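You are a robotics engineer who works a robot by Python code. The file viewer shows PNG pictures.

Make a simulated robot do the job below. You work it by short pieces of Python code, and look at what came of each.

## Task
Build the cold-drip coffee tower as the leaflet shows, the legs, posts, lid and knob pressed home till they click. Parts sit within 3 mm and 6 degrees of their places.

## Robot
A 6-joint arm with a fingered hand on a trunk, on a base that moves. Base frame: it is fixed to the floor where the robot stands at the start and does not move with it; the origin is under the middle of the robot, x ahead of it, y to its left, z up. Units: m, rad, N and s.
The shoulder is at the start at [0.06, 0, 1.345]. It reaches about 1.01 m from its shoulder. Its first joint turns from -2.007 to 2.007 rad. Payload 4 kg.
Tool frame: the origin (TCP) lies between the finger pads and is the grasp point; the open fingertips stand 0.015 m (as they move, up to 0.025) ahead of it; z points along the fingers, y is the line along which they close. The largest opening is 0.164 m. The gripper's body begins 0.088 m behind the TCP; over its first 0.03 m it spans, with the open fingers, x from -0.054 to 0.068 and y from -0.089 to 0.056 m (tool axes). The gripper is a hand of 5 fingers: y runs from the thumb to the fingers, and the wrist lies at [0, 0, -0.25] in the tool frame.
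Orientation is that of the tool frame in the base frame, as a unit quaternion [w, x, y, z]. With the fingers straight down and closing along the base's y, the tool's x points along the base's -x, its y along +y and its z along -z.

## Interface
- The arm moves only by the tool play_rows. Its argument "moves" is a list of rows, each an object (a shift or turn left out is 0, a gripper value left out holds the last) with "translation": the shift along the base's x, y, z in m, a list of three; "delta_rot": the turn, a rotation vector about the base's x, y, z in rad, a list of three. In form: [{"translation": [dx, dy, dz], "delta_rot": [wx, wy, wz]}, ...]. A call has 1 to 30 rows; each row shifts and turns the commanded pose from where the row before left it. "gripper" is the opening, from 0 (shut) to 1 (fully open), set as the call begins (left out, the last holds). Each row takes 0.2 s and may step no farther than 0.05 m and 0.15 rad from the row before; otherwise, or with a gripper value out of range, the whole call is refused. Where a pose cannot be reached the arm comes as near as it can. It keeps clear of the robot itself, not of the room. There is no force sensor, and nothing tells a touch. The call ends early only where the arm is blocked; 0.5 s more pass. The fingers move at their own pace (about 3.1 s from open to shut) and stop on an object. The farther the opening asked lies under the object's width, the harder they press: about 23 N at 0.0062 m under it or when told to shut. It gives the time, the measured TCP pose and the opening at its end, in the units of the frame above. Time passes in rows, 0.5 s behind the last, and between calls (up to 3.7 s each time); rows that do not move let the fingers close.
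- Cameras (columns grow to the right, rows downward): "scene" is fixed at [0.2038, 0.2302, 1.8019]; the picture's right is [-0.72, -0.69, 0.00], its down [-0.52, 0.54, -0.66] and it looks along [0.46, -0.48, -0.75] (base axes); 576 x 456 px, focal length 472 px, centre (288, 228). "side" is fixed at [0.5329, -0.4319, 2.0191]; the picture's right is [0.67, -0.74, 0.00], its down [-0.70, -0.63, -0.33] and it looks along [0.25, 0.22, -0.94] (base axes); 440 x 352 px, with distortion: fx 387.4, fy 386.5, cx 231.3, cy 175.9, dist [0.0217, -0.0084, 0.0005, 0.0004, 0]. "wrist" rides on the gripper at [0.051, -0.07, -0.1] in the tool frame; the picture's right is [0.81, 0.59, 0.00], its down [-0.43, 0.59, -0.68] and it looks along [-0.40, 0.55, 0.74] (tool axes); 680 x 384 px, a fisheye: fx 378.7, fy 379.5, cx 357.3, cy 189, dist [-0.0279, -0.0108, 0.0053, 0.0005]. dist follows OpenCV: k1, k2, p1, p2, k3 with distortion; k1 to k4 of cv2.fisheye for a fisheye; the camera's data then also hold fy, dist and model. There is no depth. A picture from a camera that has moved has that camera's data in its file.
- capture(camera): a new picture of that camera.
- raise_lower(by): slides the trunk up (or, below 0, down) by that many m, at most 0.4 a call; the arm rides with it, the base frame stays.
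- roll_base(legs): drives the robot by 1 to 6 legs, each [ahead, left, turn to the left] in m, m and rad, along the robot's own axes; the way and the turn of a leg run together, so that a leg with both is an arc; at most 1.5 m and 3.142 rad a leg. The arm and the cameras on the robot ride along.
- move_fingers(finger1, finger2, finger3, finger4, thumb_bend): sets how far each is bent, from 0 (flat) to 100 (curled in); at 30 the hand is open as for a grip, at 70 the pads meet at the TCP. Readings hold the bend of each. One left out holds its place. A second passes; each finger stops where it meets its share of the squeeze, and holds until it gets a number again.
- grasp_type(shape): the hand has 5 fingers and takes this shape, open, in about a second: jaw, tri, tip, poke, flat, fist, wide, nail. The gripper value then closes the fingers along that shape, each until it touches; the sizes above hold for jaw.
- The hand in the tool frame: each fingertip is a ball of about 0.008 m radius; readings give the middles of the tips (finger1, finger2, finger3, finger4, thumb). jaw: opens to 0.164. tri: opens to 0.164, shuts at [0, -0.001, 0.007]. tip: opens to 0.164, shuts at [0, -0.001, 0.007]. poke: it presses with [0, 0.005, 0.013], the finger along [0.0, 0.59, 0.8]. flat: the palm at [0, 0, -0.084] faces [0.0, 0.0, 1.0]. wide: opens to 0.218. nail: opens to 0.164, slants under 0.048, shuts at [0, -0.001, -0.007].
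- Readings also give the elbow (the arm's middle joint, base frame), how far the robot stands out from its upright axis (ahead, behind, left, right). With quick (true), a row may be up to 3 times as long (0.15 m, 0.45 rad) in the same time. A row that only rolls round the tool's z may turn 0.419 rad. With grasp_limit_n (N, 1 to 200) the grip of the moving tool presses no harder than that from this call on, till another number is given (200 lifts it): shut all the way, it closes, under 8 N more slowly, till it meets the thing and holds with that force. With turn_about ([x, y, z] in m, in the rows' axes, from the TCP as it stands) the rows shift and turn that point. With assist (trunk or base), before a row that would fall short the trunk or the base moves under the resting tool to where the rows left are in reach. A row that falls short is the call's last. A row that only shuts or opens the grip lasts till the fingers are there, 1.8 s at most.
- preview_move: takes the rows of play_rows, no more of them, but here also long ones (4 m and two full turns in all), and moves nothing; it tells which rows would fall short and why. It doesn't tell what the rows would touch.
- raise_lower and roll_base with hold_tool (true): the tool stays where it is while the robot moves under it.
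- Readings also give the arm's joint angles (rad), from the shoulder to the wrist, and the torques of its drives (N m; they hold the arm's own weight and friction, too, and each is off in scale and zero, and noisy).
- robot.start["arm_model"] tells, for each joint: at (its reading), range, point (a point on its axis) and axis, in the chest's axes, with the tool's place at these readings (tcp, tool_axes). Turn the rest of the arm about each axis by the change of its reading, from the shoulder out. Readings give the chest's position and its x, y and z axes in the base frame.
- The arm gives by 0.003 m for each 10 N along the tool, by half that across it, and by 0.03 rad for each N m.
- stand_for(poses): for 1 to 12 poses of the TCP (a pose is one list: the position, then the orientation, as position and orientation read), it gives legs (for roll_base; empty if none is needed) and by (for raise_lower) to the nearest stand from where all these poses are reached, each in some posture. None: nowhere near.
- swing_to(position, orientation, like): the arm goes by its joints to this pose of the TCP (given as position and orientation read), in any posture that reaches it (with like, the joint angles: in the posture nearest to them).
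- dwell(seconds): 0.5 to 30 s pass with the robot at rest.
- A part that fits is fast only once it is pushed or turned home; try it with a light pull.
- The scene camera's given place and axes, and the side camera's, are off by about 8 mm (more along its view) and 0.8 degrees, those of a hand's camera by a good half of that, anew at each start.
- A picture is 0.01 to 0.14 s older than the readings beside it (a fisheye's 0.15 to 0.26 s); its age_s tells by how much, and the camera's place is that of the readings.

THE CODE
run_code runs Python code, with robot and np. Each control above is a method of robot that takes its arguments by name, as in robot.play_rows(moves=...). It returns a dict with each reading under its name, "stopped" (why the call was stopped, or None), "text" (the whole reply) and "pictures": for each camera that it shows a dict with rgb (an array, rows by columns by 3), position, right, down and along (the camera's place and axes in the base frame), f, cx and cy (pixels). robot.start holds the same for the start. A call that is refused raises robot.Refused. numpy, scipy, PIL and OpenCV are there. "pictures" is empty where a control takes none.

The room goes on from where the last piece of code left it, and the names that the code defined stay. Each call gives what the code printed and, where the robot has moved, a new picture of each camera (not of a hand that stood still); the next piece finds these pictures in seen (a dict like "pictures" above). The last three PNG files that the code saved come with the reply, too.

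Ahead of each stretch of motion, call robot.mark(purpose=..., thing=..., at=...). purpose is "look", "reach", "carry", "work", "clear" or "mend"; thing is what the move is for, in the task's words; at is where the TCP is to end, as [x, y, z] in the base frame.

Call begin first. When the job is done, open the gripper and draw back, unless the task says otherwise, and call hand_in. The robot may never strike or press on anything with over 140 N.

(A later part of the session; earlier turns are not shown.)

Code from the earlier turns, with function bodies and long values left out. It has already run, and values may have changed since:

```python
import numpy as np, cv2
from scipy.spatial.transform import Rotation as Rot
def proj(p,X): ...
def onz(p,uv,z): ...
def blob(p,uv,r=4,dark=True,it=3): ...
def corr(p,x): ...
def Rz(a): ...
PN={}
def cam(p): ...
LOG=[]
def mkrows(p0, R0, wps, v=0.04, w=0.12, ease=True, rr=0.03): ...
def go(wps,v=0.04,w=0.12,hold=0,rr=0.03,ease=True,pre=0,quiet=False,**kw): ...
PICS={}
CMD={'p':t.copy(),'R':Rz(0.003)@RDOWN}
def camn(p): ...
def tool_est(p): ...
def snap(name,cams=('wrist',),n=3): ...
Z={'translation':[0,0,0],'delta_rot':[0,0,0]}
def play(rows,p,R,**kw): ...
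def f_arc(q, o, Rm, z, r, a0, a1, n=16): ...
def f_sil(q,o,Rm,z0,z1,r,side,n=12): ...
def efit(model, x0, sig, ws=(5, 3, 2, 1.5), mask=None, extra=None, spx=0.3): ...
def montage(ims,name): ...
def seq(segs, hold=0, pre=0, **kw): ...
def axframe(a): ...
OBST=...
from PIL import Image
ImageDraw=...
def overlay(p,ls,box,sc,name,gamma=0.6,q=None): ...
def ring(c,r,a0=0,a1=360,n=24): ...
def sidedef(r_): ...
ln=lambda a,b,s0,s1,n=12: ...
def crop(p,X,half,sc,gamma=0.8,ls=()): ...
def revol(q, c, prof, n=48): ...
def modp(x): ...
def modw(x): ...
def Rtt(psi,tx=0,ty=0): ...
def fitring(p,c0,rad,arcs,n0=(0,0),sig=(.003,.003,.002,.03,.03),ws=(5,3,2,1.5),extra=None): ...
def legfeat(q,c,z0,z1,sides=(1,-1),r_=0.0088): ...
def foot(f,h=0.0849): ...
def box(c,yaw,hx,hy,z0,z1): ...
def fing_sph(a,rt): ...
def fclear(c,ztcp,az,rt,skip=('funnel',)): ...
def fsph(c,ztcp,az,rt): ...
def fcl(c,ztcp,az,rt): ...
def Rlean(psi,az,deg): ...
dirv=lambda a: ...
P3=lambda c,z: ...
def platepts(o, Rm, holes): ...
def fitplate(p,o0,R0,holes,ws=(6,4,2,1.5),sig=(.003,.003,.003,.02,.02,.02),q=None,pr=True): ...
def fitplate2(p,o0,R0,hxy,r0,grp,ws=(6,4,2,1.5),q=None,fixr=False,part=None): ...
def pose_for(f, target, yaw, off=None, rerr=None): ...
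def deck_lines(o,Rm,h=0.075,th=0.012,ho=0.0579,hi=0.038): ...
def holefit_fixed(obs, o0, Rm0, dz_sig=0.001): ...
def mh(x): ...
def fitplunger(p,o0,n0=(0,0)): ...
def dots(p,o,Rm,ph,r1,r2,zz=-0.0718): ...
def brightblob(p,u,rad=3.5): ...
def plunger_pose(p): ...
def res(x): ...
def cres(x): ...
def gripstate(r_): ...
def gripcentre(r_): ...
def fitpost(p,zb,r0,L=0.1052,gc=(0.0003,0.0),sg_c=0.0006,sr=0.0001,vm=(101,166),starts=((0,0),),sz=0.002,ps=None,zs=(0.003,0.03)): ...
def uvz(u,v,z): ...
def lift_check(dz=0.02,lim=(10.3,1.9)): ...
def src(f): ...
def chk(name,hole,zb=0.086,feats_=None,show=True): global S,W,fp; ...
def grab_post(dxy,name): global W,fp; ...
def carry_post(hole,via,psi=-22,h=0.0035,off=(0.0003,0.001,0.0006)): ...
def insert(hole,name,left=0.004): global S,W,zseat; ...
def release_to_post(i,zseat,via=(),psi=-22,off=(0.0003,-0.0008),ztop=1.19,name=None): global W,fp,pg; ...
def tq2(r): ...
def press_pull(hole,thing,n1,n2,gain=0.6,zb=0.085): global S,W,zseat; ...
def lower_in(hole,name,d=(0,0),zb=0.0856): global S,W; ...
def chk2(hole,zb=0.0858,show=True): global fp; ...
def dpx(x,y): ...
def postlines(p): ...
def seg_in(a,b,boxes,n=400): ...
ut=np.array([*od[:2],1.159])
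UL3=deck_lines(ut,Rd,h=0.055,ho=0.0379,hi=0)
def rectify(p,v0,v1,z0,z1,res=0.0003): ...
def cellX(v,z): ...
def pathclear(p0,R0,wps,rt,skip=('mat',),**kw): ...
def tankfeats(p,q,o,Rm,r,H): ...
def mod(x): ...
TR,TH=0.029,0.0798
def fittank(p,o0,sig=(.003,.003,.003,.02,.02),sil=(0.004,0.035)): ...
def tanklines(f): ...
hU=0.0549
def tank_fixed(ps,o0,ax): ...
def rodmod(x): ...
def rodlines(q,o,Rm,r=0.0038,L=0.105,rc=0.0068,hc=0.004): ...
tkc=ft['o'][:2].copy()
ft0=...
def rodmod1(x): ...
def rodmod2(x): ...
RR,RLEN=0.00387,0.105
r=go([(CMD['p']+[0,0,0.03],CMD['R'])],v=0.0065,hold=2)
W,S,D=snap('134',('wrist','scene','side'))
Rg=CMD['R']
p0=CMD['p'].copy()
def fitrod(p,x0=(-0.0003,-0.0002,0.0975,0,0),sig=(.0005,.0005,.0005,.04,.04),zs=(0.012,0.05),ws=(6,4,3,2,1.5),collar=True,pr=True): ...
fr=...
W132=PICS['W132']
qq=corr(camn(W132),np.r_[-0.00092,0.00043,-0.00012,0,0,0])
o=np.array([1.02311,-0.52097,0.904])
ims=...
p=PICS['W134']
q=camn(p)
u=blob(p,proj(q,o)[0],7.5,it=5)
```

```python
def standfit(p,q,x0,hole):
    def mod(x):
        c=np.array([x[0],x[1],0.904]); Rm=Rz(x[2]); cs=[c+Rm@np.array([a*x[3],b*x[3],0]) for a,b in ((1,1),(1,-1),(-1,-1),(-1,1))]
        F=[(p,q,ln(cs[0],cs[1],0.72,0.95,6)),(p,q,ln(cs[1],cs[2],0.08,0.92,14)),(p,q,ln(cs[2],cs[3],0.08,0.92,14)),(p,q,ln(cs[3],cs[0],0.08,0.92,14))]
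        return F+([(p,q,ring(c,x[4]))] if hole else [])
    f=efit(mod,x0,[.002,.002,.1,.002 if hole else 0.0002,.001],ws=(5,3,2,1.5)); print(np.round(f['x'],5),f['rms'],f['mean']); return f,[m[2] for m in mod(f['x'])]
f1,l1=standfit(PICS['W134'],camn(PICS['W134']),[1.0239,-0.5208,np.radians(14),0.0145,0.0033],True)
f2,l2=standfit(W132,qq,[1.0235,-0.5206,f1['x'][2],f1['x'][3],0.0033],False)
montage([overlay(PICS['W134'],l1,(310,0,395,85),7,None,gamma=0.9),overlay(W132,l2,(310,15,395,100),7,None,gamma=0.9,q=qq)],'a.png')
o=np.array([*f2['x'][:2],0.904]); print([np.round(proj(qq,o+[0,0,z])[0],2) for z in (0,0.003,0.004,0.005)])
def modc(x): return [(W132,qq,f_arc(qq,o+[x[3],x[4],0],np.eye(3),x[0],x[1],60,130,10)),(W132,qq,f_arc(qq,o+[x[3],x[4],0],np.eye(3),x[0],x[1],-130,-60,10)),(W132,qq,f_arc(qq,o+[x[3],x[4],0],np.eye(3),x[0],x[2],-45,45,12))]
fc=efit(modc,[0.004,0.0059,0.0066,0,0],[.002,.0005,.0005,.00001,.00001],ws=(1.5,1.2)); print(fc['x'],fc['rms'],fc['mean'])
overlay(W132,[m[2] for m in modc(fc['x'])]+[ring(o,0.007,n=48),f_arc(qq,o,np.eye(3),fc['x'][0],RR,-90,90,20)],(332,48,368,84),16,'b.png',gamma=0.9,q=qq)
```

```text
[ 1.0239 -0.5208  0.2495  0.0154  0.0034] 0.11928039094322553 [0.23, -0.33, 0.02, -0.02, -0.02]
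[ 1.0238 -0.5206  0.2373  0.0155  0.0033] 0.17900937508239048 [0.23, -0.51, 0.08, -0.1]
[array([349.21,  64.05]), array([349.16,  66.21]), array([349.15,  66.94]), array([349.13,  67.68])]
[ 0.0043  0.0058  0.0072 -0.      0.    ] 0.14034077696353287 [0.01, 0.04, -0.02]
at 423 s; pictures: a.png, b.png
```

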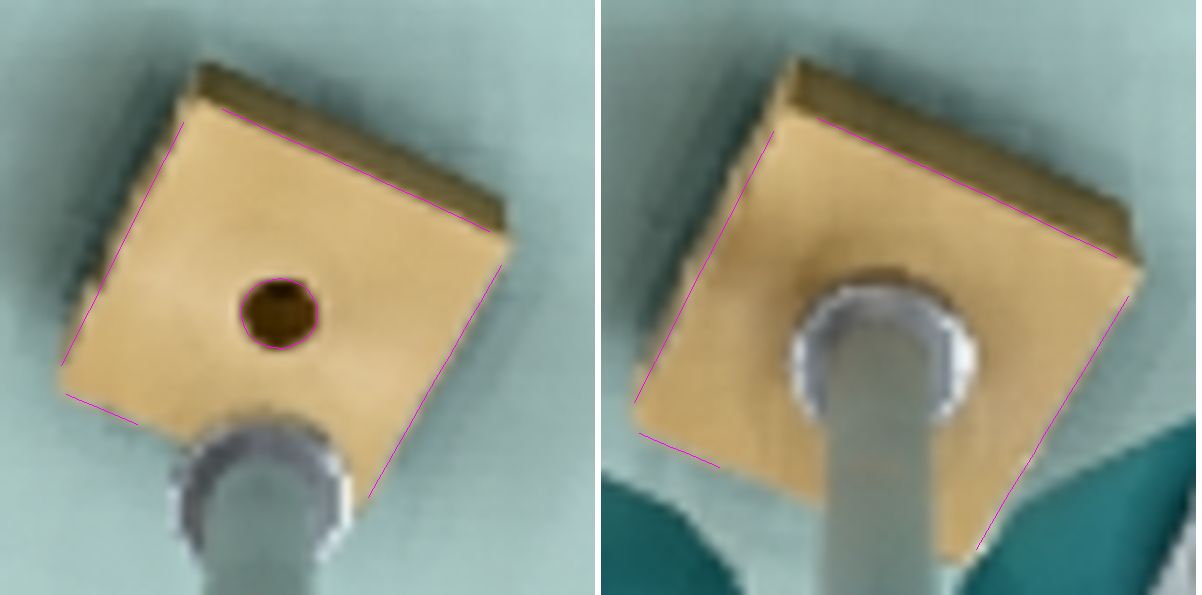

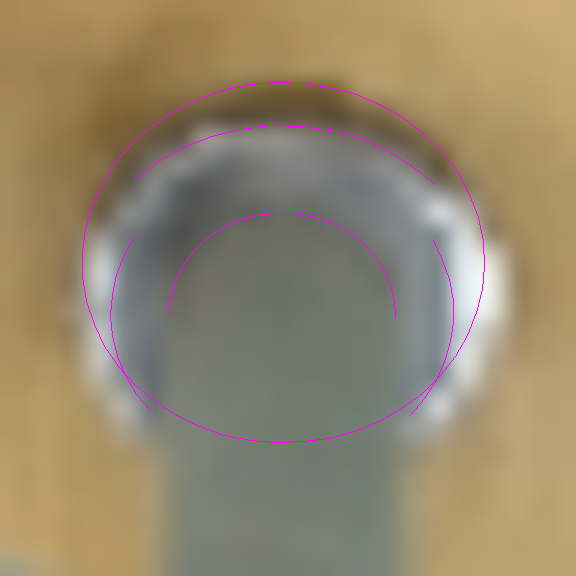

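```python
fL=efit(lambda x:[(W132,qq,f_arc(qq,o,np.eye(3),x[0],0.00238,120,240,10))],[0.104],[0.003],ws=(3,2,1.5)); RLEN=float(fL['x'][0]); print(RLEN)
def fitrod(p,x0=(-0.0003,-0.0002,0.0968,0,0),sig=(.0003,.0003,.0005,.04,.04),zs=(0.014,0.05),ws=(3,2,1.5,1.2),collar=True,pr=True,near=True):
    q=camn(p); t,R=tool_est(p)
    def pose(x):
        a=R@np.array([x[3],x[4],-1.]); a/=np.linalg.norm(a); g=t+R@np.array([x[0],x[1],0.0065]); return g-a*(x[2]-0.0065),axframe(a)
    def mod(x):
        o,Rm=pose(x)
        F=[(p,q,f_sil(q,o,Rm,zs[0],zs[1],RR,s,20)) for s in (1,-1)]+[(p,q,f_arc(q,o,Rm,RLEN,0.00238,120,240,10))]
        if collar: F+=[(p,q,f_arc(q,o,Rm,0.0043,0.00583,60,130,8)),(p,q,f_arc(q,o,Rm,0.0043,0.00583,-130,-60,8)),(p,q,f_arc(q,o,Rm,0.0043,RR,-70,70,10))]
        if collar and near: F+=[(p,q,f_arc(q,o,Rm,0.0043,0.00715,-45,45,10))]
        return F
    f=efit(mod,list(x0),list(sig),ws=ws); f['o'],f['Rm']=pose(f['x']); f['ax']=f['Rm'][:,2]; f['t']=t; f['R']=R; f['ls']=[m[2] for m in mod(f['x'])]
    f['tip']=f['o']-0.010*f['ax']; f['tipt']=R.T@(f['tip']-t)
    if pr: print('rod: collar',np.round(f['o'],4),'tilt',np.round(np.degrees(f['ax'][:2]),2),'x',np.round(f['x']*1000,2),'tip in tool',np.round(f['tipt']*1000,2),'rms %.2f'%f['rms'],f['mean'],'sd',np.round(f['sd']*1000,2))
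    return f
fr=fitrod(PICS['W133'],x0=(-0.0003,-0.0002,0.0968,0,-0.012),ws=(4,3,2,1.2))
fr=fitrod(PICS['W134'],x0=(0,-0.0002,0.0965,0.028,-0.028))
montage([overlay(PICS['W134'],fr['ls'],(325,50,370,110),11,None,gamma=0.9),overlay(PICS['W134'],fr['ls'],(325,150,370,210),11,None,gamma=0.9)],'a.png')
ph=np.array([*tkc,1.163+0.032])-Rg@fr['tipt']-np.array([-0.0015,0.0005,0]); print(ph)
wps=[(p0+[-0.01,0.03,0.10],Rg),(np.array([0.905,-0.18,1.372]),Rg),(np.array([ph[0],ph[1],1.374]),Rg),(ph+[0,0,0.045],Rg)]
rows,pe,Re=mkrows(p0,Rg,wps,v=0.03,rr=0.02); p_=p0.copy(); worst=[]
for rw in rows:
    p_=p_+rw['translation']; Pd=(p_+Rg@fr['tipt'])[None]; worst.append((round(float(np.linalg.norm(Pd[0,:2]-tkc))*1000),round((Pd[0,2]-1.239)*1000)))
print(worst)
pv=robot.preview_move(moves=rows[:30]); print(pv['text'])
```

```text
0.10394812480189976
rod: collar [ 1.0228 -0.5197  0.9044] tilt [ 0.2  -0.91] x [ -0.23  -0.04  96.31  -3.99 -15.92] tip in tool [  0.17   1.54 106.3 ] rms 0.19 [-0.08, 0.11, 0.01, 0.57, 0.63, 0.05, 0.18] sd [0.19 0.23 0.33 1.6  1.73]
rod: collar [ 1.0272 -0.5195  0.9336] tilt [-1.82 -1.13] x [  0.07  -0.45  95.98  28.02 -27.21] tip in tool [ -2.71   2.25 105.9 ] rms 0.21 [0.11, -0.1, 0.05, 0.79, 0.39, -0.04, 1.04] sd [0.21 0.27 0.39 1.73 1.9 ]
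[ 0.8501 -0.0326  1.3009]
[(515, -299), (506, -270), (497, -241), (484, -214), (461, -195), (437, -177), (413, -159), (389, -142), (365, -124), (340, -106), (316, -89), (292, -71), (268, -53), (244, -35), (219, -18), (195, 0), (171, 18), (143, 27), (113, 28), (83, 28), (53, 28), (23, 29), (2, 14), (2, 1)]
every row is in reach
fingertips at the last pose, as now bent (base frame): [[0.839, -0.034, 1.338], [0.845, -0.024, 1.337], [0.855, -0.027, 1.339], [0.857, -0.038, 1.339], [0.846, -0.043, 1.338]]
at 423 s; pictures: scene, wrist, side, a.png
```

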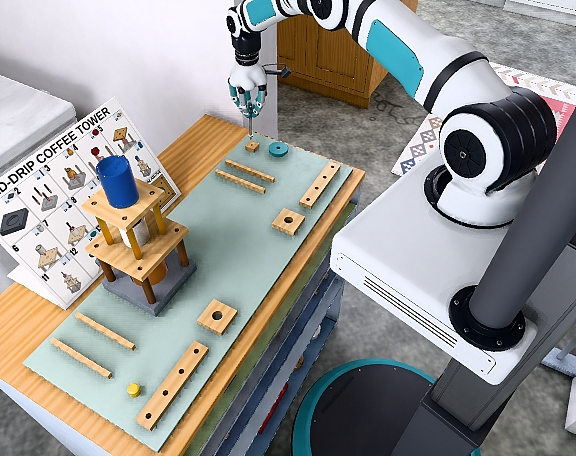

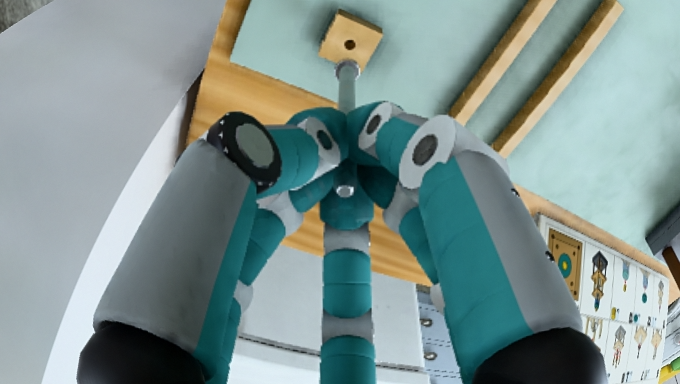

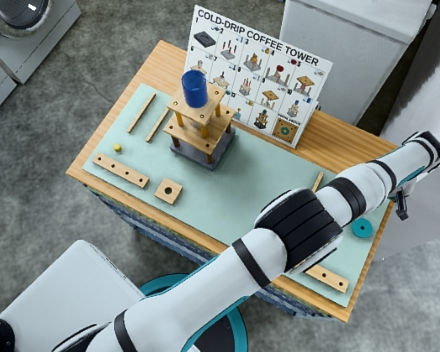

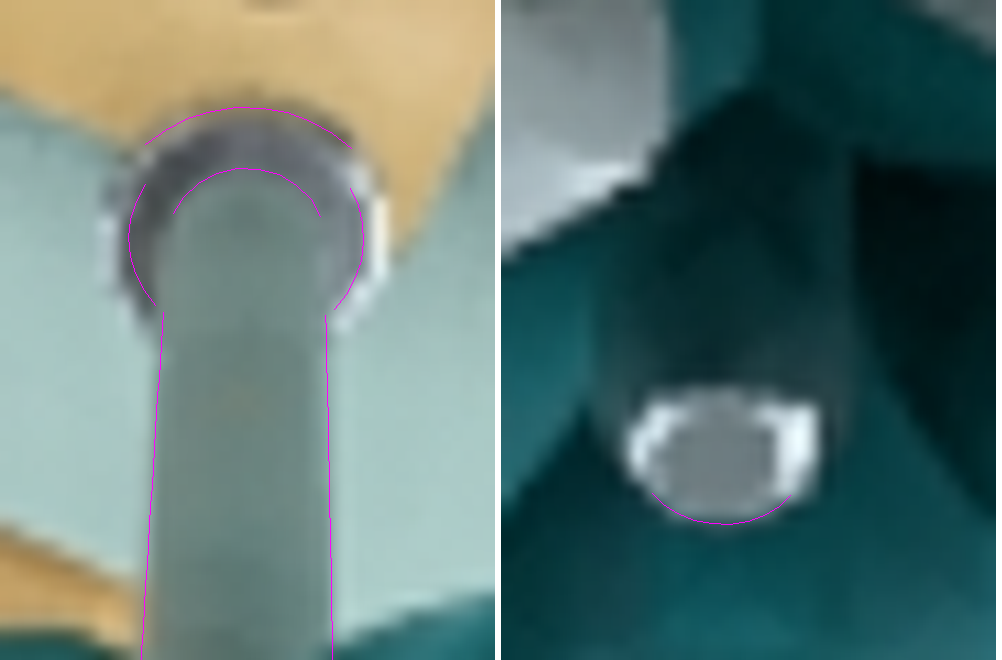

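```python
a=fr['ax']; Rc=Rot.from_rotvec(np.cross(a,[0,0,1.])*0.7).as_matrix(); Rg=Rc@CMD['R']
ph=np.array([*tkc,1.163+0.030])-Rg@fr['tipt']-np.array([-0.0015,0.0005,0]); print(ph)
wps=[(p0+[-0.01,0.03,0.10],CMD['R']),(np.array([0.905,-0.18,1.366]),Rg),(np.array([ph[0],ph[1],1.368]),Rg),(ph+[0,0,0.035],Rg)]
r=seq([(wps,dict(v=0.028,rr=0.02)),([(ph,Rg)],dict(v=0.01))],hold=3); sidedef(r)
W,S,D=snap('135',('wrist','scene','side'))
overlay(W,tanklines(ft0)+UL3,(170,0,530,230),3,'a.png',gamma=0.8)
overlay(W,[],(290,0,410,120),9,'b.png',gamma=0.7)
montage([crop(S,ut+[0,0,0.07],45,7),crop(D,ut+[0,0,0.07],40,8)],'c.png')
```

```text
[ 0.8525 -0.0311  1.299 ]
t 430.9 cmd [ 0.8525 -0.0311  1.299 ] read-cmd [-2.4 -0.8  0.7] rot [-3.4  3.9 -3.7] gap 0.0014
   bend [69.0, 68.0, 69.0, 69.0, 70.0] tq [-0.82, -22.58, -0.38, -10.45, 0.0, 0.18, -0.05] q [-0.55, 0.569, 0.0, 1.412, 0.002, 1.19, -0.791] chest [0.2776, -0.3458, 1.3994]
   r [ 9.2  9.3  9.7  9.7 10.5] side [ 0.2  0.8  0.5 -0.5  0.3] z [8.  8.  6.1 5.9 7.3]
   snap 135 cam-cmd [-3.5 -0.5  0.7] rot [ 0.9  5.  -4.9]
at 431 s; pictures: scene, wrist, side, a.png, b.png, c.png
```

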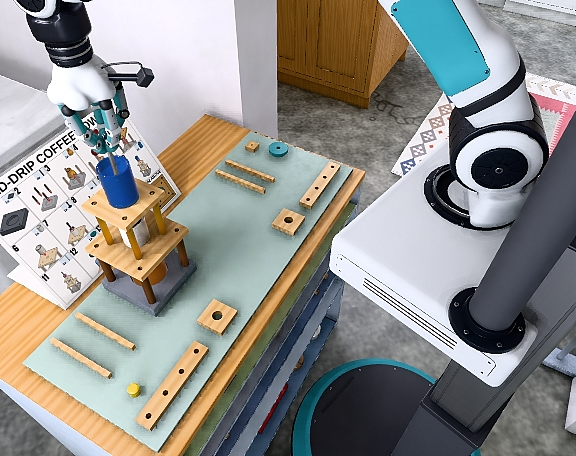

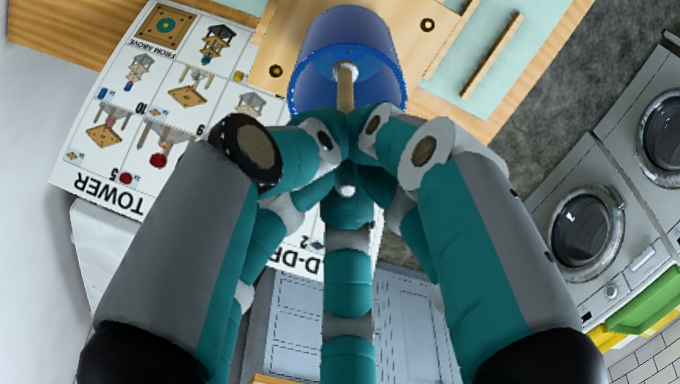

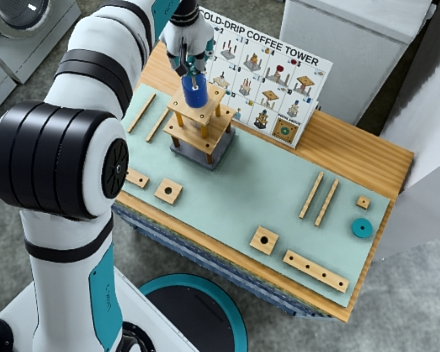

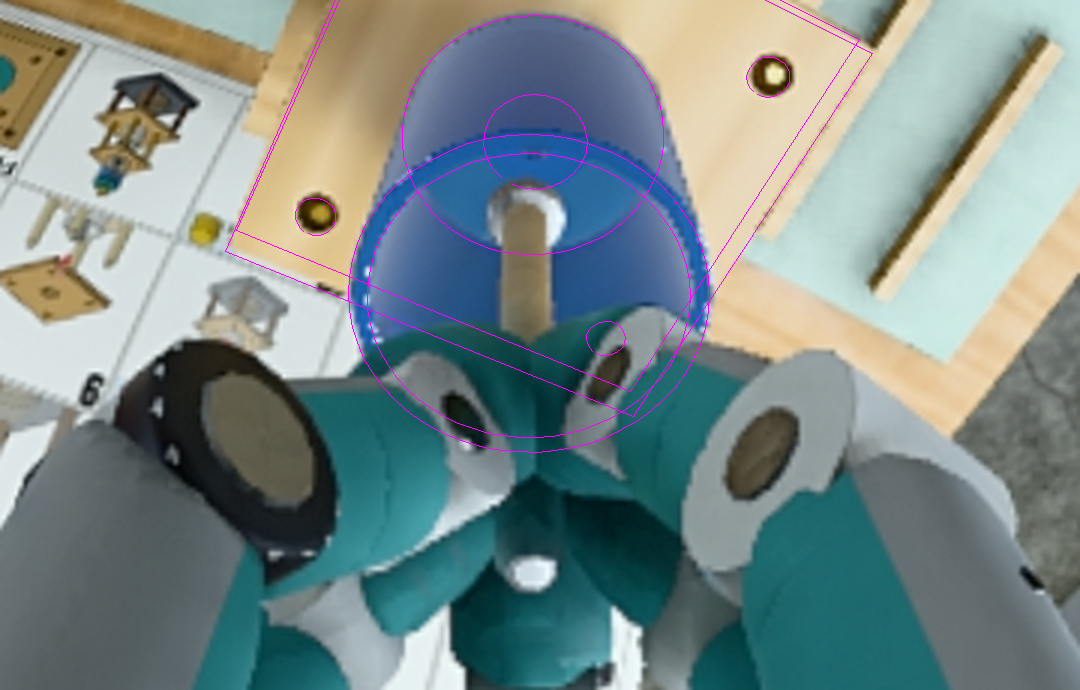

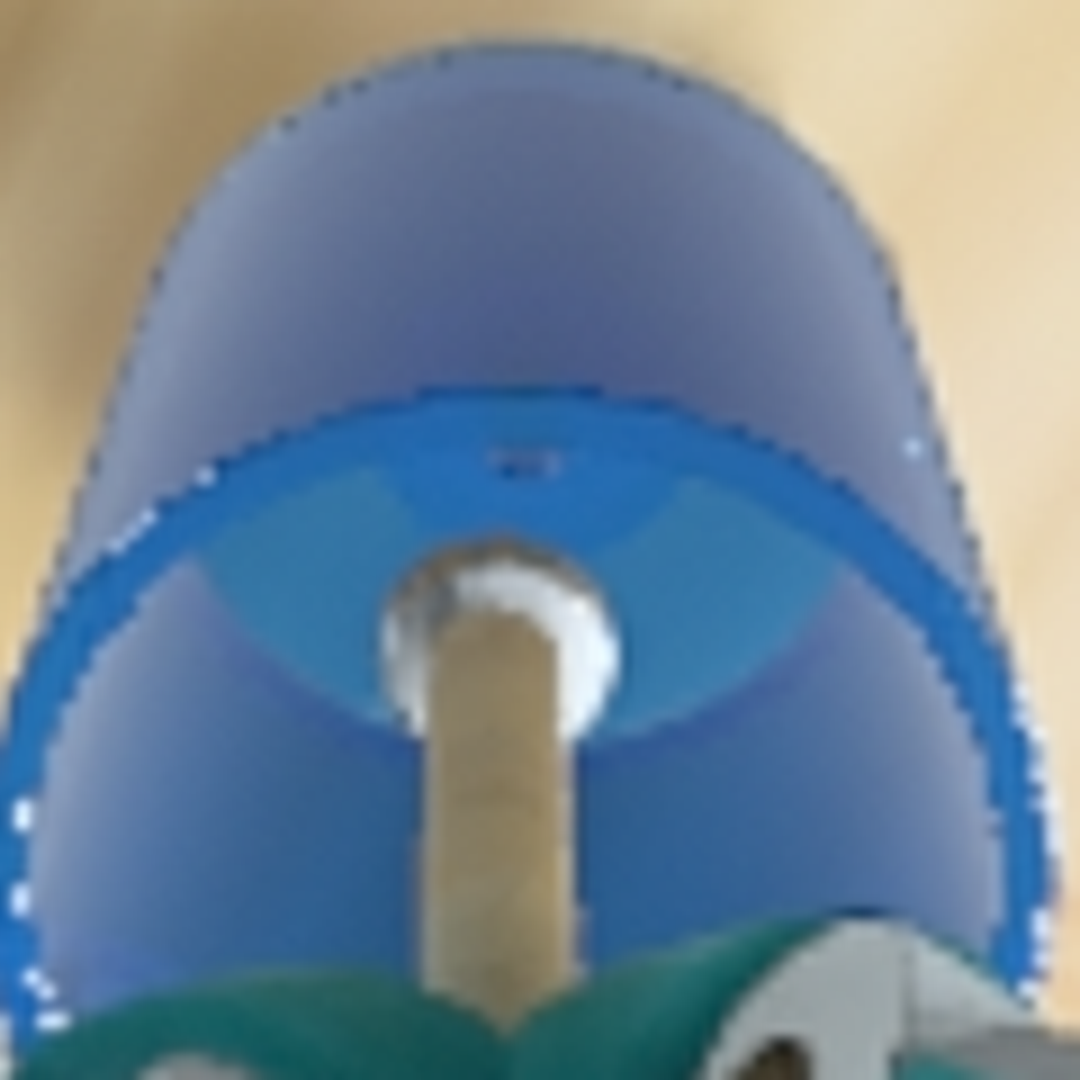

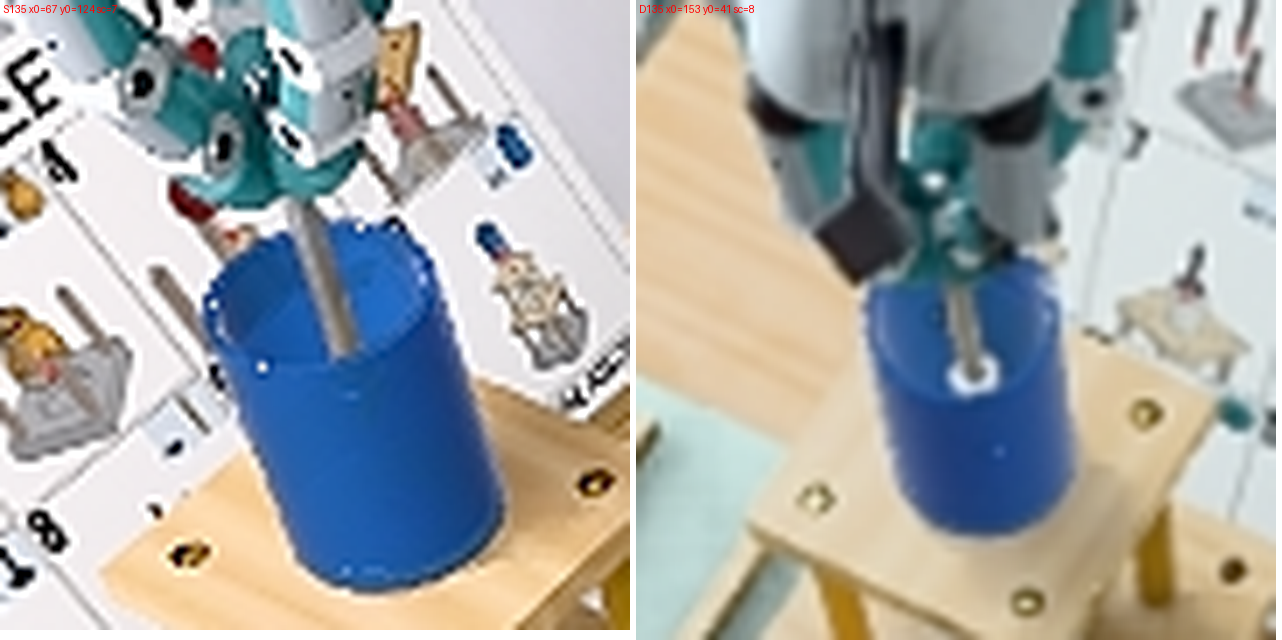

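```python
Ru2=Rz(np.radians(13.3))
CU=[ut+Ru2@np.array([a*hU,b*hU,0]) for a,b in ((1,1),(1,-1),(-1,-1),(-1,1))]
UH={k:ut+Ru2@np.array([a*0.0379,b*0.0379,0]) for k,(a,b) in dict(fl=(1,1),fr=(1,-1),nr=(-1,-1),nl=(-1,1)).items()}
def loc_tank(p,holes=('fr','nl'),extra=(),rim=(-115,115),foot=True,x0=None,sigt=0.002):
    q0=cam(p)
    def mod(x):
        q=corr(q0,x[:6]); o=np.array([x[6],x[7],1.159]); I=np.eye(3)
        F=[ring(UH[k],0.0049) for k in holes]+list(extra)
        F+=[f_arc(q,o,I,TH,TR,70,rim[1],10),f_arc(q,o,I,TH,TR,rim[0],-70,10),f_arc(q,o,I,TH,TR,-45,45,14)]
        if foot: F+=[f_arc(q,o,I,0,TR,-65,65,24)]
        F+=[f_sil(q,o,I,0.01,0.07,TR,s,14) for s in (1,-1)]
        return [(p,q,X) for X in F]
    f=efit(mod,list(PN.get(id(p),np.zeros(6)))+list(tkc if x0 is None else x0),[0.0015]*3+[0.003]*3+[sigt]*2,ws=(5,3,2,1.5)); PN[id(p)]=f['x'][:6]; f['ls']=[m[2] for m in mod(f['x'])]
    t,R=tool_est(p); print('loc',np.round(f['x'][:6]*1000,2),'tank-centre',np.round((f['x'][6:]-ut[:2])*1000,2),'rms %.2f'%f['rms'],f['mean'],'tool-cmd',np.round((t-CMD['p'])*1000,2)); return f
q=camn(W)
ex=seg_in(CU[1],CU[2],[(245,8,285,74)])+seg_in(CU[0],CU[1],[(250,80,284,100)])+seg_in(CU[0],CU[3],[(440,22,460,45)])
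fl_=loc_tank(W,extra=ex,rim=(-108,100)); tkc=fl_['x'][6:].copy()
def fitrod(p,x0,sig=(.0003,.0003,.0004,.04,.04),zs=(0.016,0.05),ws=(4,3,2,1.5,1.2),collar=True,pr=True,top=True):
    q=camn(p); t,R=tool_est(p)
    def pose(x):
        a=R@np.array([x[3],x[4],-1.]); a/=np.linalg.norm(a); g=t+R@np.array([x[0],x[1],0.0065]); return g-a*(x[2]-0.0065),axframe(a)
    def mod(x):
        o,Rm=pose(x)
        F=[(p,q,f_sil(q,o,Rm,zs[0],zs[1],RR,s,20)) for s in (1,-1)]+([(p,q,f_arc(q,o,Rm,RLEN,0.00238,120,240,10))] if top else [])
        if collar: F+=[(p,q,f_arc(q,o,Rm,0.0037,0.007,85,125,8)),(p,q,f_arc(q,o,Rm,0.0037,0.007,-125,-85,8)),(p,q,f_arc(q,o,Rm,0.0043,RR,-70,70,10)),(p,q,f_arc(q,o,Rm,0.0003,0.007,-60,60,12))]
        return F
    f=efit(mod,list(x0),list(sig),ws=ws); f['o'],f['Rm']=pose(f['x']); f['ax']=f['Rm'][:,2]; f['t']=t; f['R']=R; f['ls']=[m[2] for m in mod(f['x'])]
    f['tip']=f['o']-0.010*f['ax']; f['tipt']=R.T@(f['tip']-t); f['g']=t+R@np.array([f['x'][0],f['x'][1],0.0065])
    if pr: print('rod: collar',np.round(f['o'],4),'tilt',np.round(np.degrees(f['ax'][:2]),2),'x',np.round(f['x']*1000,2),'rms %.2f'%f['rms'],f['mean'],'sd',np.round(f['sd']*1000,2),'\n   tip-axis',np.round((f['tip']-[*tkc,1.163])*1000,2),'grip-axis',np.round((f['g'][:2]-tkc)*1000,2))
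    return f
fr=fitrod(W,(0.0003,-0.0002,0.096,0.04,-0.018))
montage([overlay(W,fr['ls'],(325,45,370,115),10,None,gamma=0.9),overlay(W,fr['ls'],(325,145,370,215),10,None,gamma=0.9)],'a.png')
overlay(W,fl_['ls']+[ring([*tkc,1.163],0.0033)],(230,0,480,130),5,'b.png',gamma=0.8)
qS=cam(S);qD=cam(D)
montage([crop(S,[*tkc,1.24],22,14,ls=rodlines(qS,fr['o'],fr['Rm'],RR,RLEN,0.007)+[ring([*tkc,1.2388],TR)]),crop(D,[*tkc,1.23],20,15,ls=rodlines(qD,fr['o'],fr['Rm'],RR,RLEN,0.007)+[ring([*tkc,1.2388],TR)])],'c.png')
```

```text
loc [-0.16  0.16  0.24  1.85  2.6  -1.68] tank-centre [-0.02 -0.93] rms 0.18 [-0.01, -0.05, -0.09, 0.09, -0.8, -0.07, -0.61, 0.3, -0.02, 0.13, -0.04] tool-cmd [-2.29 -0.69  0.78]
rod: collar [ 0.8524 -0.032   1.2039] tilt [-1.98 -0.11] x [  0.63  -0.46  95.96  54.35 -29.34] rms 0.29 [0.44, -0.28, -0.04, -0.55, 0.27, -0.14, -0.01] sd [0.18 0.23 0.33 1.58 1.59] 
   tip-axis [ 0.77 -1.5  30.87] grip-axis [-2.67 -1.69]
at 431 s; pictures: a.png, b.png, c.png
```

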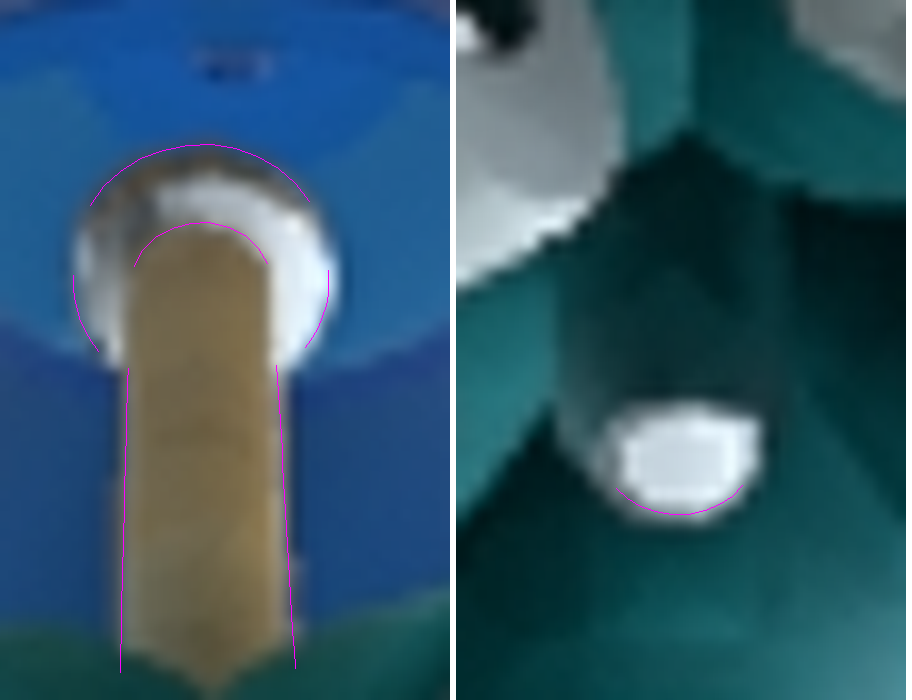

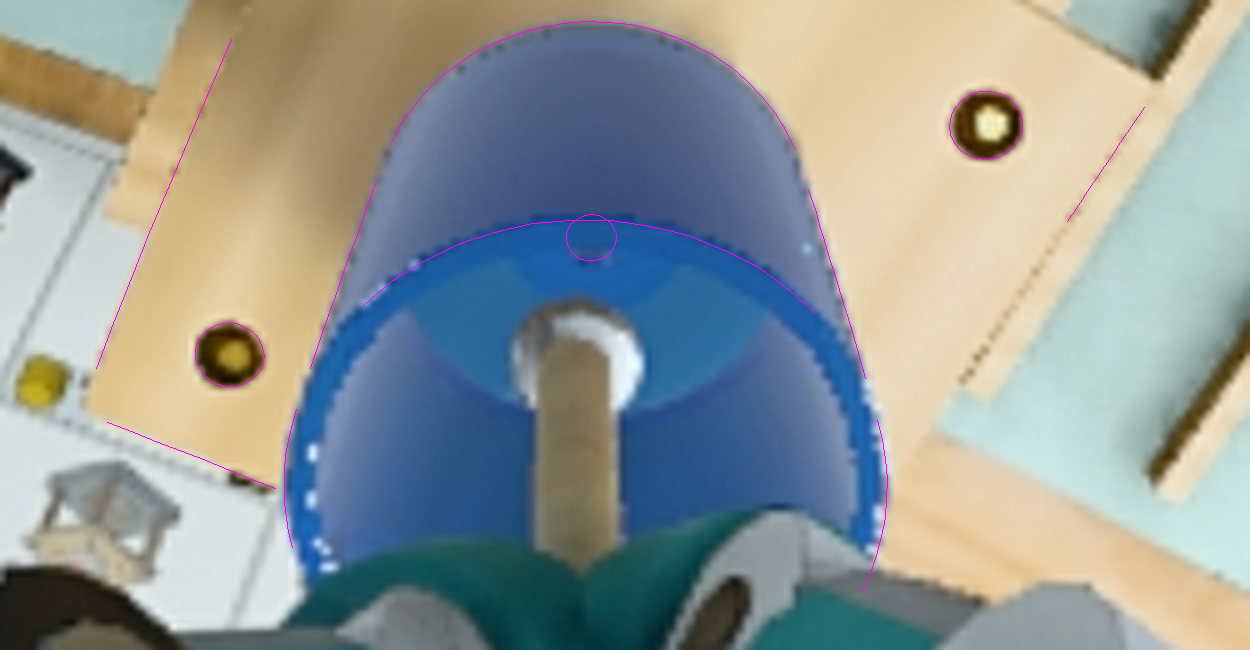

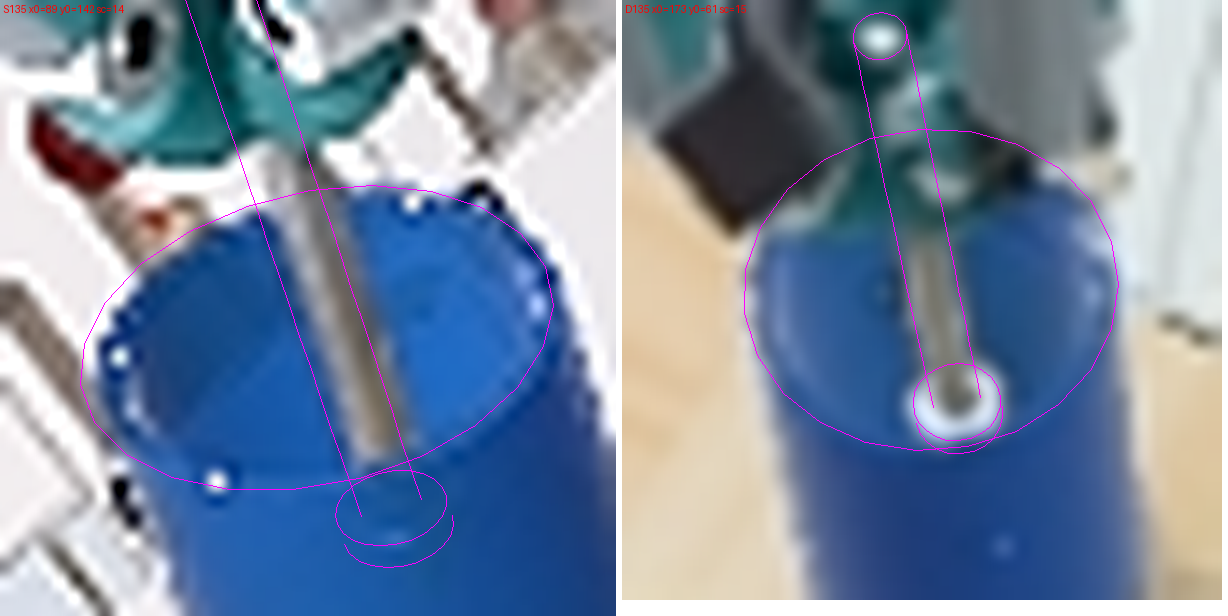

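```python
p0=CMD['p'].copy(); R_=CMD['R']; d=np.array([-0.0008,0.0013,0])
r=go([(p0+d+[0,0,-0.008],R_),(p0+d+[0,0,-0.0268],R_)],v=0.006,rr=0.002,hold=3); sidedef(r)
W,S,D=snap('136',('wrist','scene','side'),n=6)
q=camn(W)
ex=seg_in(CU[1],CU[2],[(230,8,285,85)])+seg_in(CU[0],CU[1],[(235,90,270,108)])
fl_=loc_tank(W,extra=ex,rim=(-95,90),sigt=0.0001)
def enh(p,box,sc,lines=(),lo=2,hi=98):
    x0,y0,x1,y1=box; a=np.float32(p['rgb'][y0:y1,x0:x1]); out=np.zeros_like(a)
    for c in range(3):
        l,h=np.percentile(a[...,c],[lo,hi]); out[...,c]=(a[...,c]-l)/(h-l+1e-6)
    im=Image.fromarray(np.uint8(np.clip(out,0,1)*255)).resize(((x1-x0)*sc,(y1-y0)*sc),Image.LANCZOS); dr=ImageDraw.Draw(im); q=camn(p)
    for l in lines:
        uv=(proj(q,np.array(l))+0.5-[x0,y0])*sc; dr.line([tuple(x) for x in uv],fill=(255,0,255),width=1)
    return im
overlay(W,fl_['ls']+[ring([*tkc,1.163],0.0033)],(220,0,490,135),5,'b.png',gamma=0.8)
montage([overlay(W,[ring([*tkc,1.163],0.0033)],(325,42,370,112),10,None,gamma=0.8),enh(W,(328,42,366,68),18)],'a.png')
```

```text
t 432.8 cmd [ 0.8517 -0.0298  1.2722] read-cmd [-2.5  0.2 -1.3] rot [-3.2  5.8 -3.7] gap 0.0014
   bend [69.0, 68.0, 69.0, 69.0, 70.0] tq [-0.86, -23.35, -0.34, -10.27, 0.0, 0.13, -0.09] q [-0.552, 0.599, 0.0, 1.436, 0.002, 1.136, -0.787] chest [0.2777, -0.3457, 1.3994]
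   r [ 9.2  9.3  9.7  9.7 10.5] side [ 0.2  0.8  0.5 -0.5  0.3] z [8.  8.  6.1 5.9 7.3]
   snap 136 cam-cmd [-2.7 -0.6  0.6] rot [-3.1  2.4 -6.1]
loc [-0.95  0.42  0.35  0.93 -1.04 -3.29] tank-centre [-0.   -0.91] rms 0.18 [-0.11, -0.13, -0.04, 0.13, -0.09, 0.68, 0.23, -0.02, -0.03, 0.26] tool-cmd [-1.59 -0.39 -0.26]
at 433 s; pictures: scene, wrist, side, b.png, a.png
```

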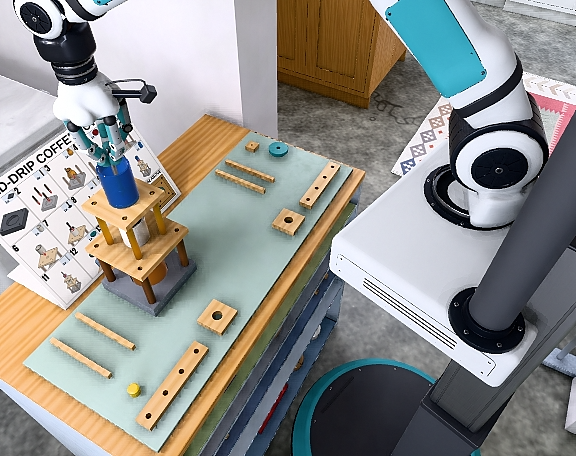

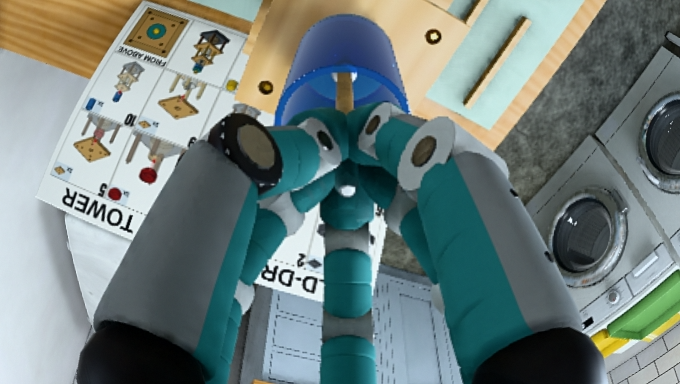

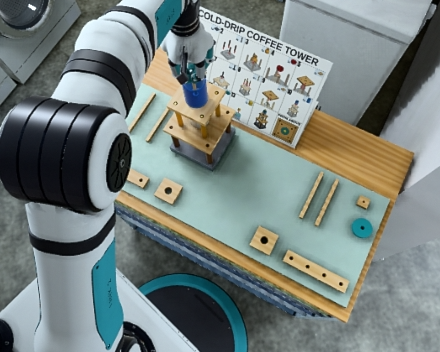

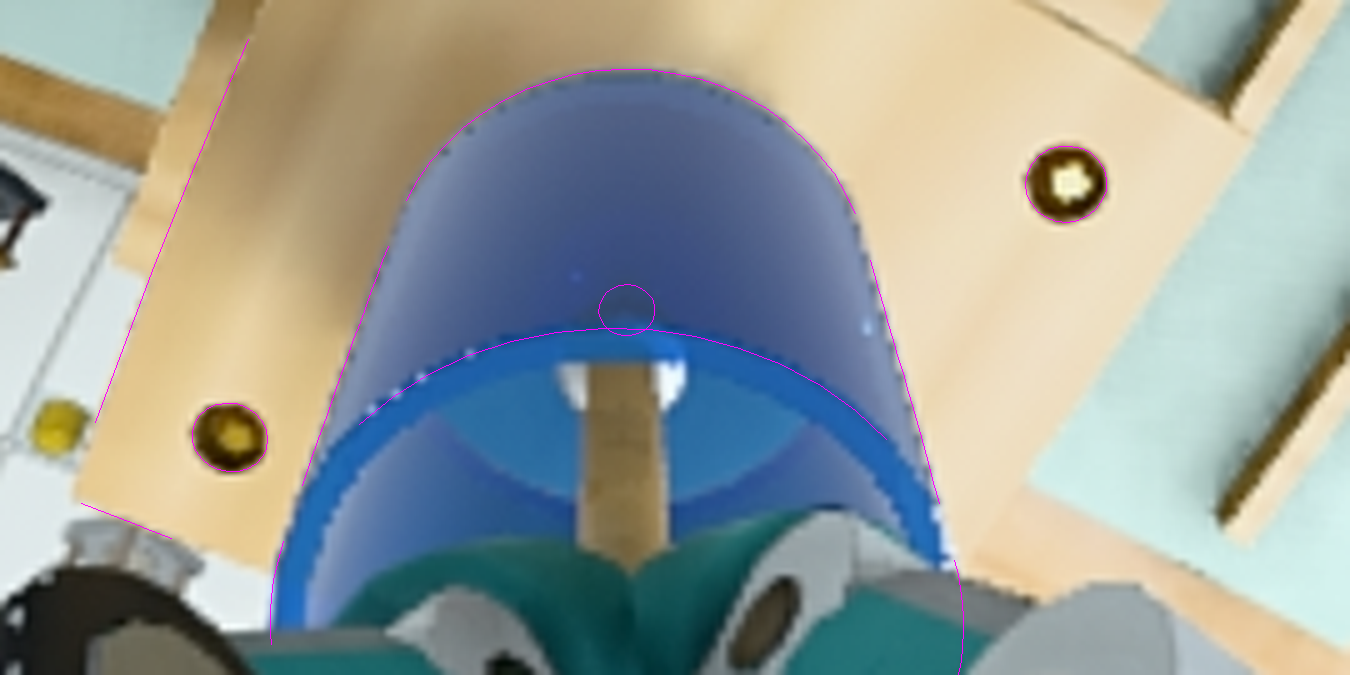

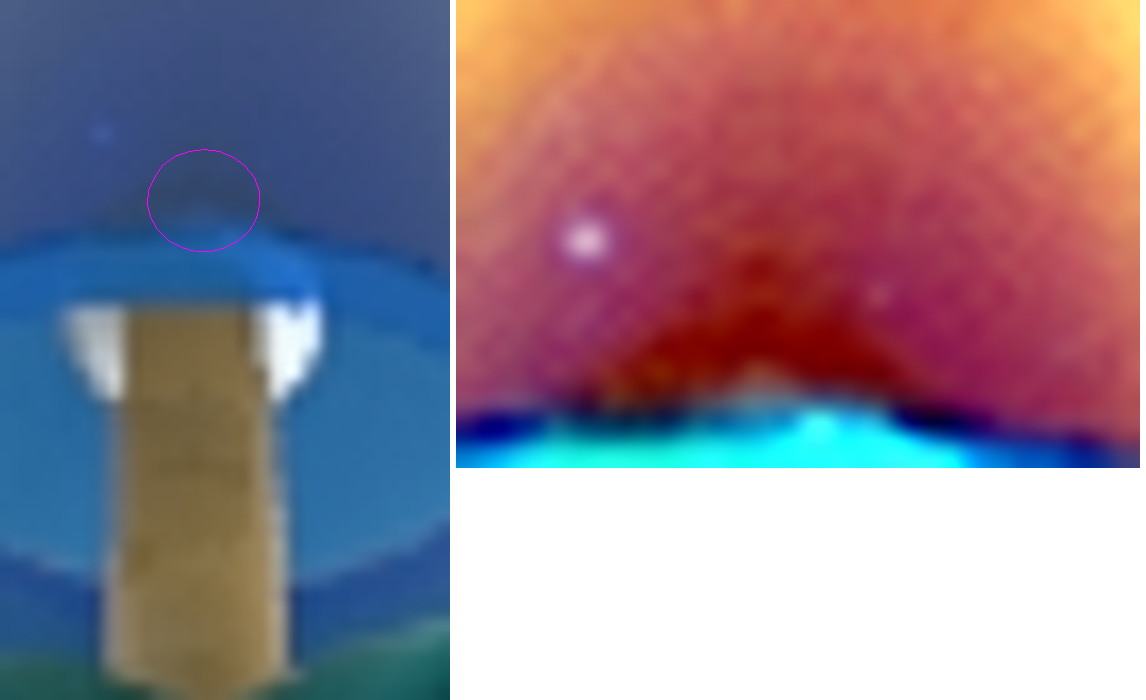

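```python
def fitrod2(p,x0,sig=(.0002,.0002,.0002,.02,.02),zs=(0.02,0.05),ws=(3,2,1.5,1.2),arc=(100,138)):
    q=camn(p); t,R=tool_est(p)
    def pose(x):
        a=R@np.array([x[3],x[4],-1.]); a/=np.linalg.norm(a); g=t+R@np.array([x[0],x[1],0.0065]); return g-a*(x[2]-0.0065),axframe(a)
    def mod(x):
        o,Rm=pose(x)
        F=[(p,q,f_sil(q,o,Rm,zs[0],zs[1],RR,s,20)) for s in (1,-1)]+[(p,q,f_arc(q,o,Rm,RLEN,0.00238,120,240,10))]
        if arc: F+=[(p,q,f_arc(q,o,Rm,0.0037,0.0071,arc[0],arc[1],10)),(p,q,f_arc(q,o,Rm,0.0037,0.0071,-arc[1],-arc[0],10))]
        return F
    f=efit(mod,list(x0),list(sig),ws=ws); f['o'],f['Rm']=pose(f['x']); f['ax']=f['Rm'][:,2]; f['t']=t; f['R']=R; f['ls']=[m[2] for m in mod(f['x'])]
    f['tip']=f['o']-0.011*f['ax']; f['g']=t+R@np.array([f['x'][0],f['x'][1],0.0065])
    print('rod: collar',np.round(f['o'],4),'tilt',np.round(np.degrees(f['ax'][:2]),2),'x',np.round(f['x']*1000,2),'rms %.2f'%f['rms'],f['mean'],'\n   tip-axis',np.round((f['tip']-[*tkc,1.163])*1000,2),'grip-axis',np.round((f['g'][:2]-tkc)*1000,2))
    return f
fa=fitrod2(PICS['W135'],fr['x']); fb=fitrod2(W,fr['x'])
montage([overlay(W,fb['ls']+[ring([*tkc,1.163],0.0033),ring(fb['tip'],0.0012)],(325,42,370,112),10,None,gamma=0.8),overlay(W,fb['ls'],(325,145,370,215),10,None,gamma=0.9)],'a.png')
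```

```text
rod: collar [ 0.8521 -0.0322  1.2039] tilt [-1.8  -0.08] x [  0.65  -0.55  95.89  51.43 -27.99] rms 0.37 [0.53, -0.16, 0.01, -0.39, 0.18] 
   tip-axis [ 0.45 -1.64 29.92] grip-axis [-2.71 -1.78]
rod: collar [ 0.8521 -0.0309  1.176 ] tilt [-1.91  0.18] x [  0.73  -0.5   95.94  56.53 -24.5 ] rms 0.22 [0.48, -0.07, -0.03, -0.32, 0.11] 
   tip-axis [ 0.45 -0.43  2.05] grip-axis [-2.89 -0.11]
at 433 s; pictures: a.png
```

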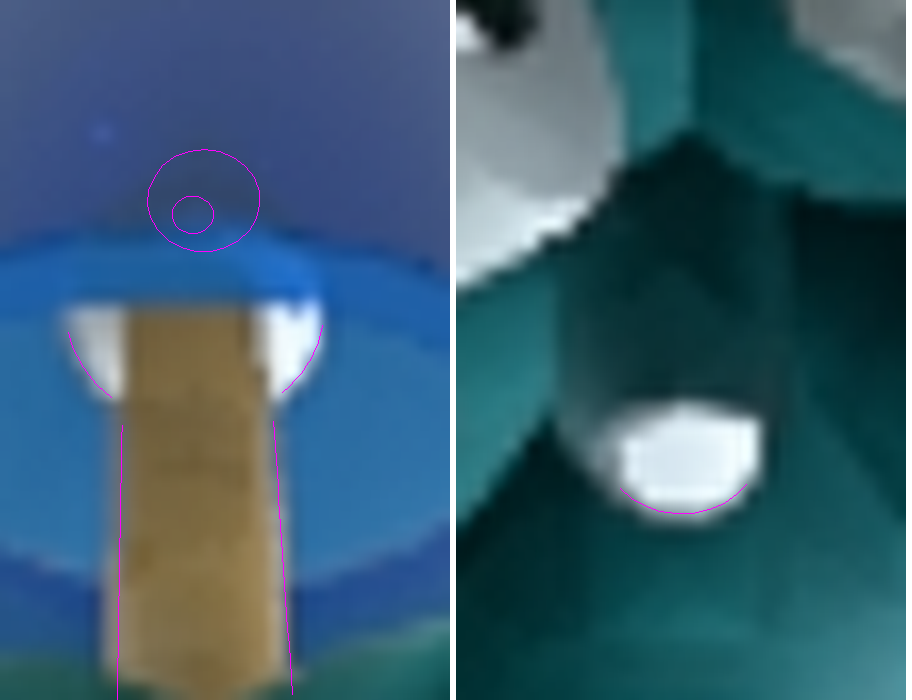

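```python
p0=CMD['p'].copy(); R_=CMD['R']; t0=tq2(LOG[-1]); d=np.array([-0.0004,0.0002,0])
r=go([(p0+d+[0,0,-0.0056],R_)],v=0.002); sidedef(r)
if tq2(r)-t0<1.5:
    r=go([(p0+[0.0005,0.0001,-0.008],R_),(p0+[0.0026,0.0001,-0.0115],R_)],v=0.003,rr=0.001,hold=2); sidedef(r)
else: r=play([Z],CMD['p'],R_)
W,S,D=snap('137',('wrist','scene','side'),n=4)
q=camn(W)
ex=seg_in(CU[1],CU[2],[(225,8,285,90)])+seg_in(CU[0],CU[1],[(230,96,255,112)])
fl_=loc_tank(W,extra=ex,rim=(-85,80),sigt=0.0001)
fb=fitrod2(W,fb['x']-[0,0,0,0.02*(len(LOG) and CMD['p'][0]>p0[0]),0],zs=(0.028,0.05),arc=None,ws=(5,3,2,1.2),sig=(.0003,.0003,.0005,.02,.02))
overlay(W,fl_['ls']+fb['ls'],(220,0,490,215),4,'b.png',gamma=0.8)
montage([overlay(W,[ring([*tkc,1.163],0.0033),ring([*tkc,1.167],0.007)],(325,42,370,112),10,None,gamma=0.8),enh(W,(326,46,366,72),18,[ring([*tkc,1.163],0.007)])],'a.png')
```

```text
t 433.9 cmd [ 0.8513 -0.0296  1.2666] read-cmd [-1.   1.5 -0.8] rot [-3.4  3.9 -3.7] gap 0.0014
   bend [69.0, 68.0, 69.0, 69.0, 70.0] tq [-0.97, -23.36, -0.54, -9.97, -0.03, 0.0, -0.03] q [-0.553, 0.604, 0.0, 1.442, 0.002, 1.126, -0.785] chest [0.2777, -0.3457, 1.3994]
   r [ 9.2  9.3  9.7  9.7 10.5] side [ 0.2  0.8  0.5 -0.5  0.3] z [8.  8.  6.1 5.9 7.3]
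t 435.2 cmd [ 0.8543 -0.0297  1.2607] read-cmd [-0.5  1.1 -0.4] rot [-3.2  5.8 -3.7] gap 0.0014
   bend [69.0, 68.0, 69.0, 69.0, 70.0] tq [-0.87, -24.3, 0.02, -9.9, -0.03, 0.06, -0.08] q [-0.55, 0.62, 0.0, 1.435, 0.002, 1.119, -0.789] chest [0.2777, -0.3457, 1.3994]
   r [ 9.2  9.3  9.7  9.7 10.5] side [ 0.2  0.8  0.5 -0.5  0.3] z [8.  8.  6.1 5.9 7.3]
   snap 137 cam-cmd [-3.   0.2 -0.5] rot [-1.5  6.9 -4. ]
loc [-0.11  0.44 -0.08  2.08  2.59 -3.01] tank-centre [-0.03 -0.9 ] rms 0.21 [-0.14, -0.06, 0.05, -0.0, 0.1, 1.44, 0.11, 0.07, -0.09, 0.19] tool-cmd [-1.08  0.63  0.1 ]
rod: collar [ 0.8496 -0.0333  1.1648] tilt [1.52 2.28] x [ 0.88 -0.72 96.07  6.61 24.61] rms 0.22 [0.07, -0.19, -0.04] 
   tip-axis [-2.65 -3.18 -9.16] grip-axis [0.02 0.83]
at 435 s; pictures: scene, wrist, side, b.png, a.png
```

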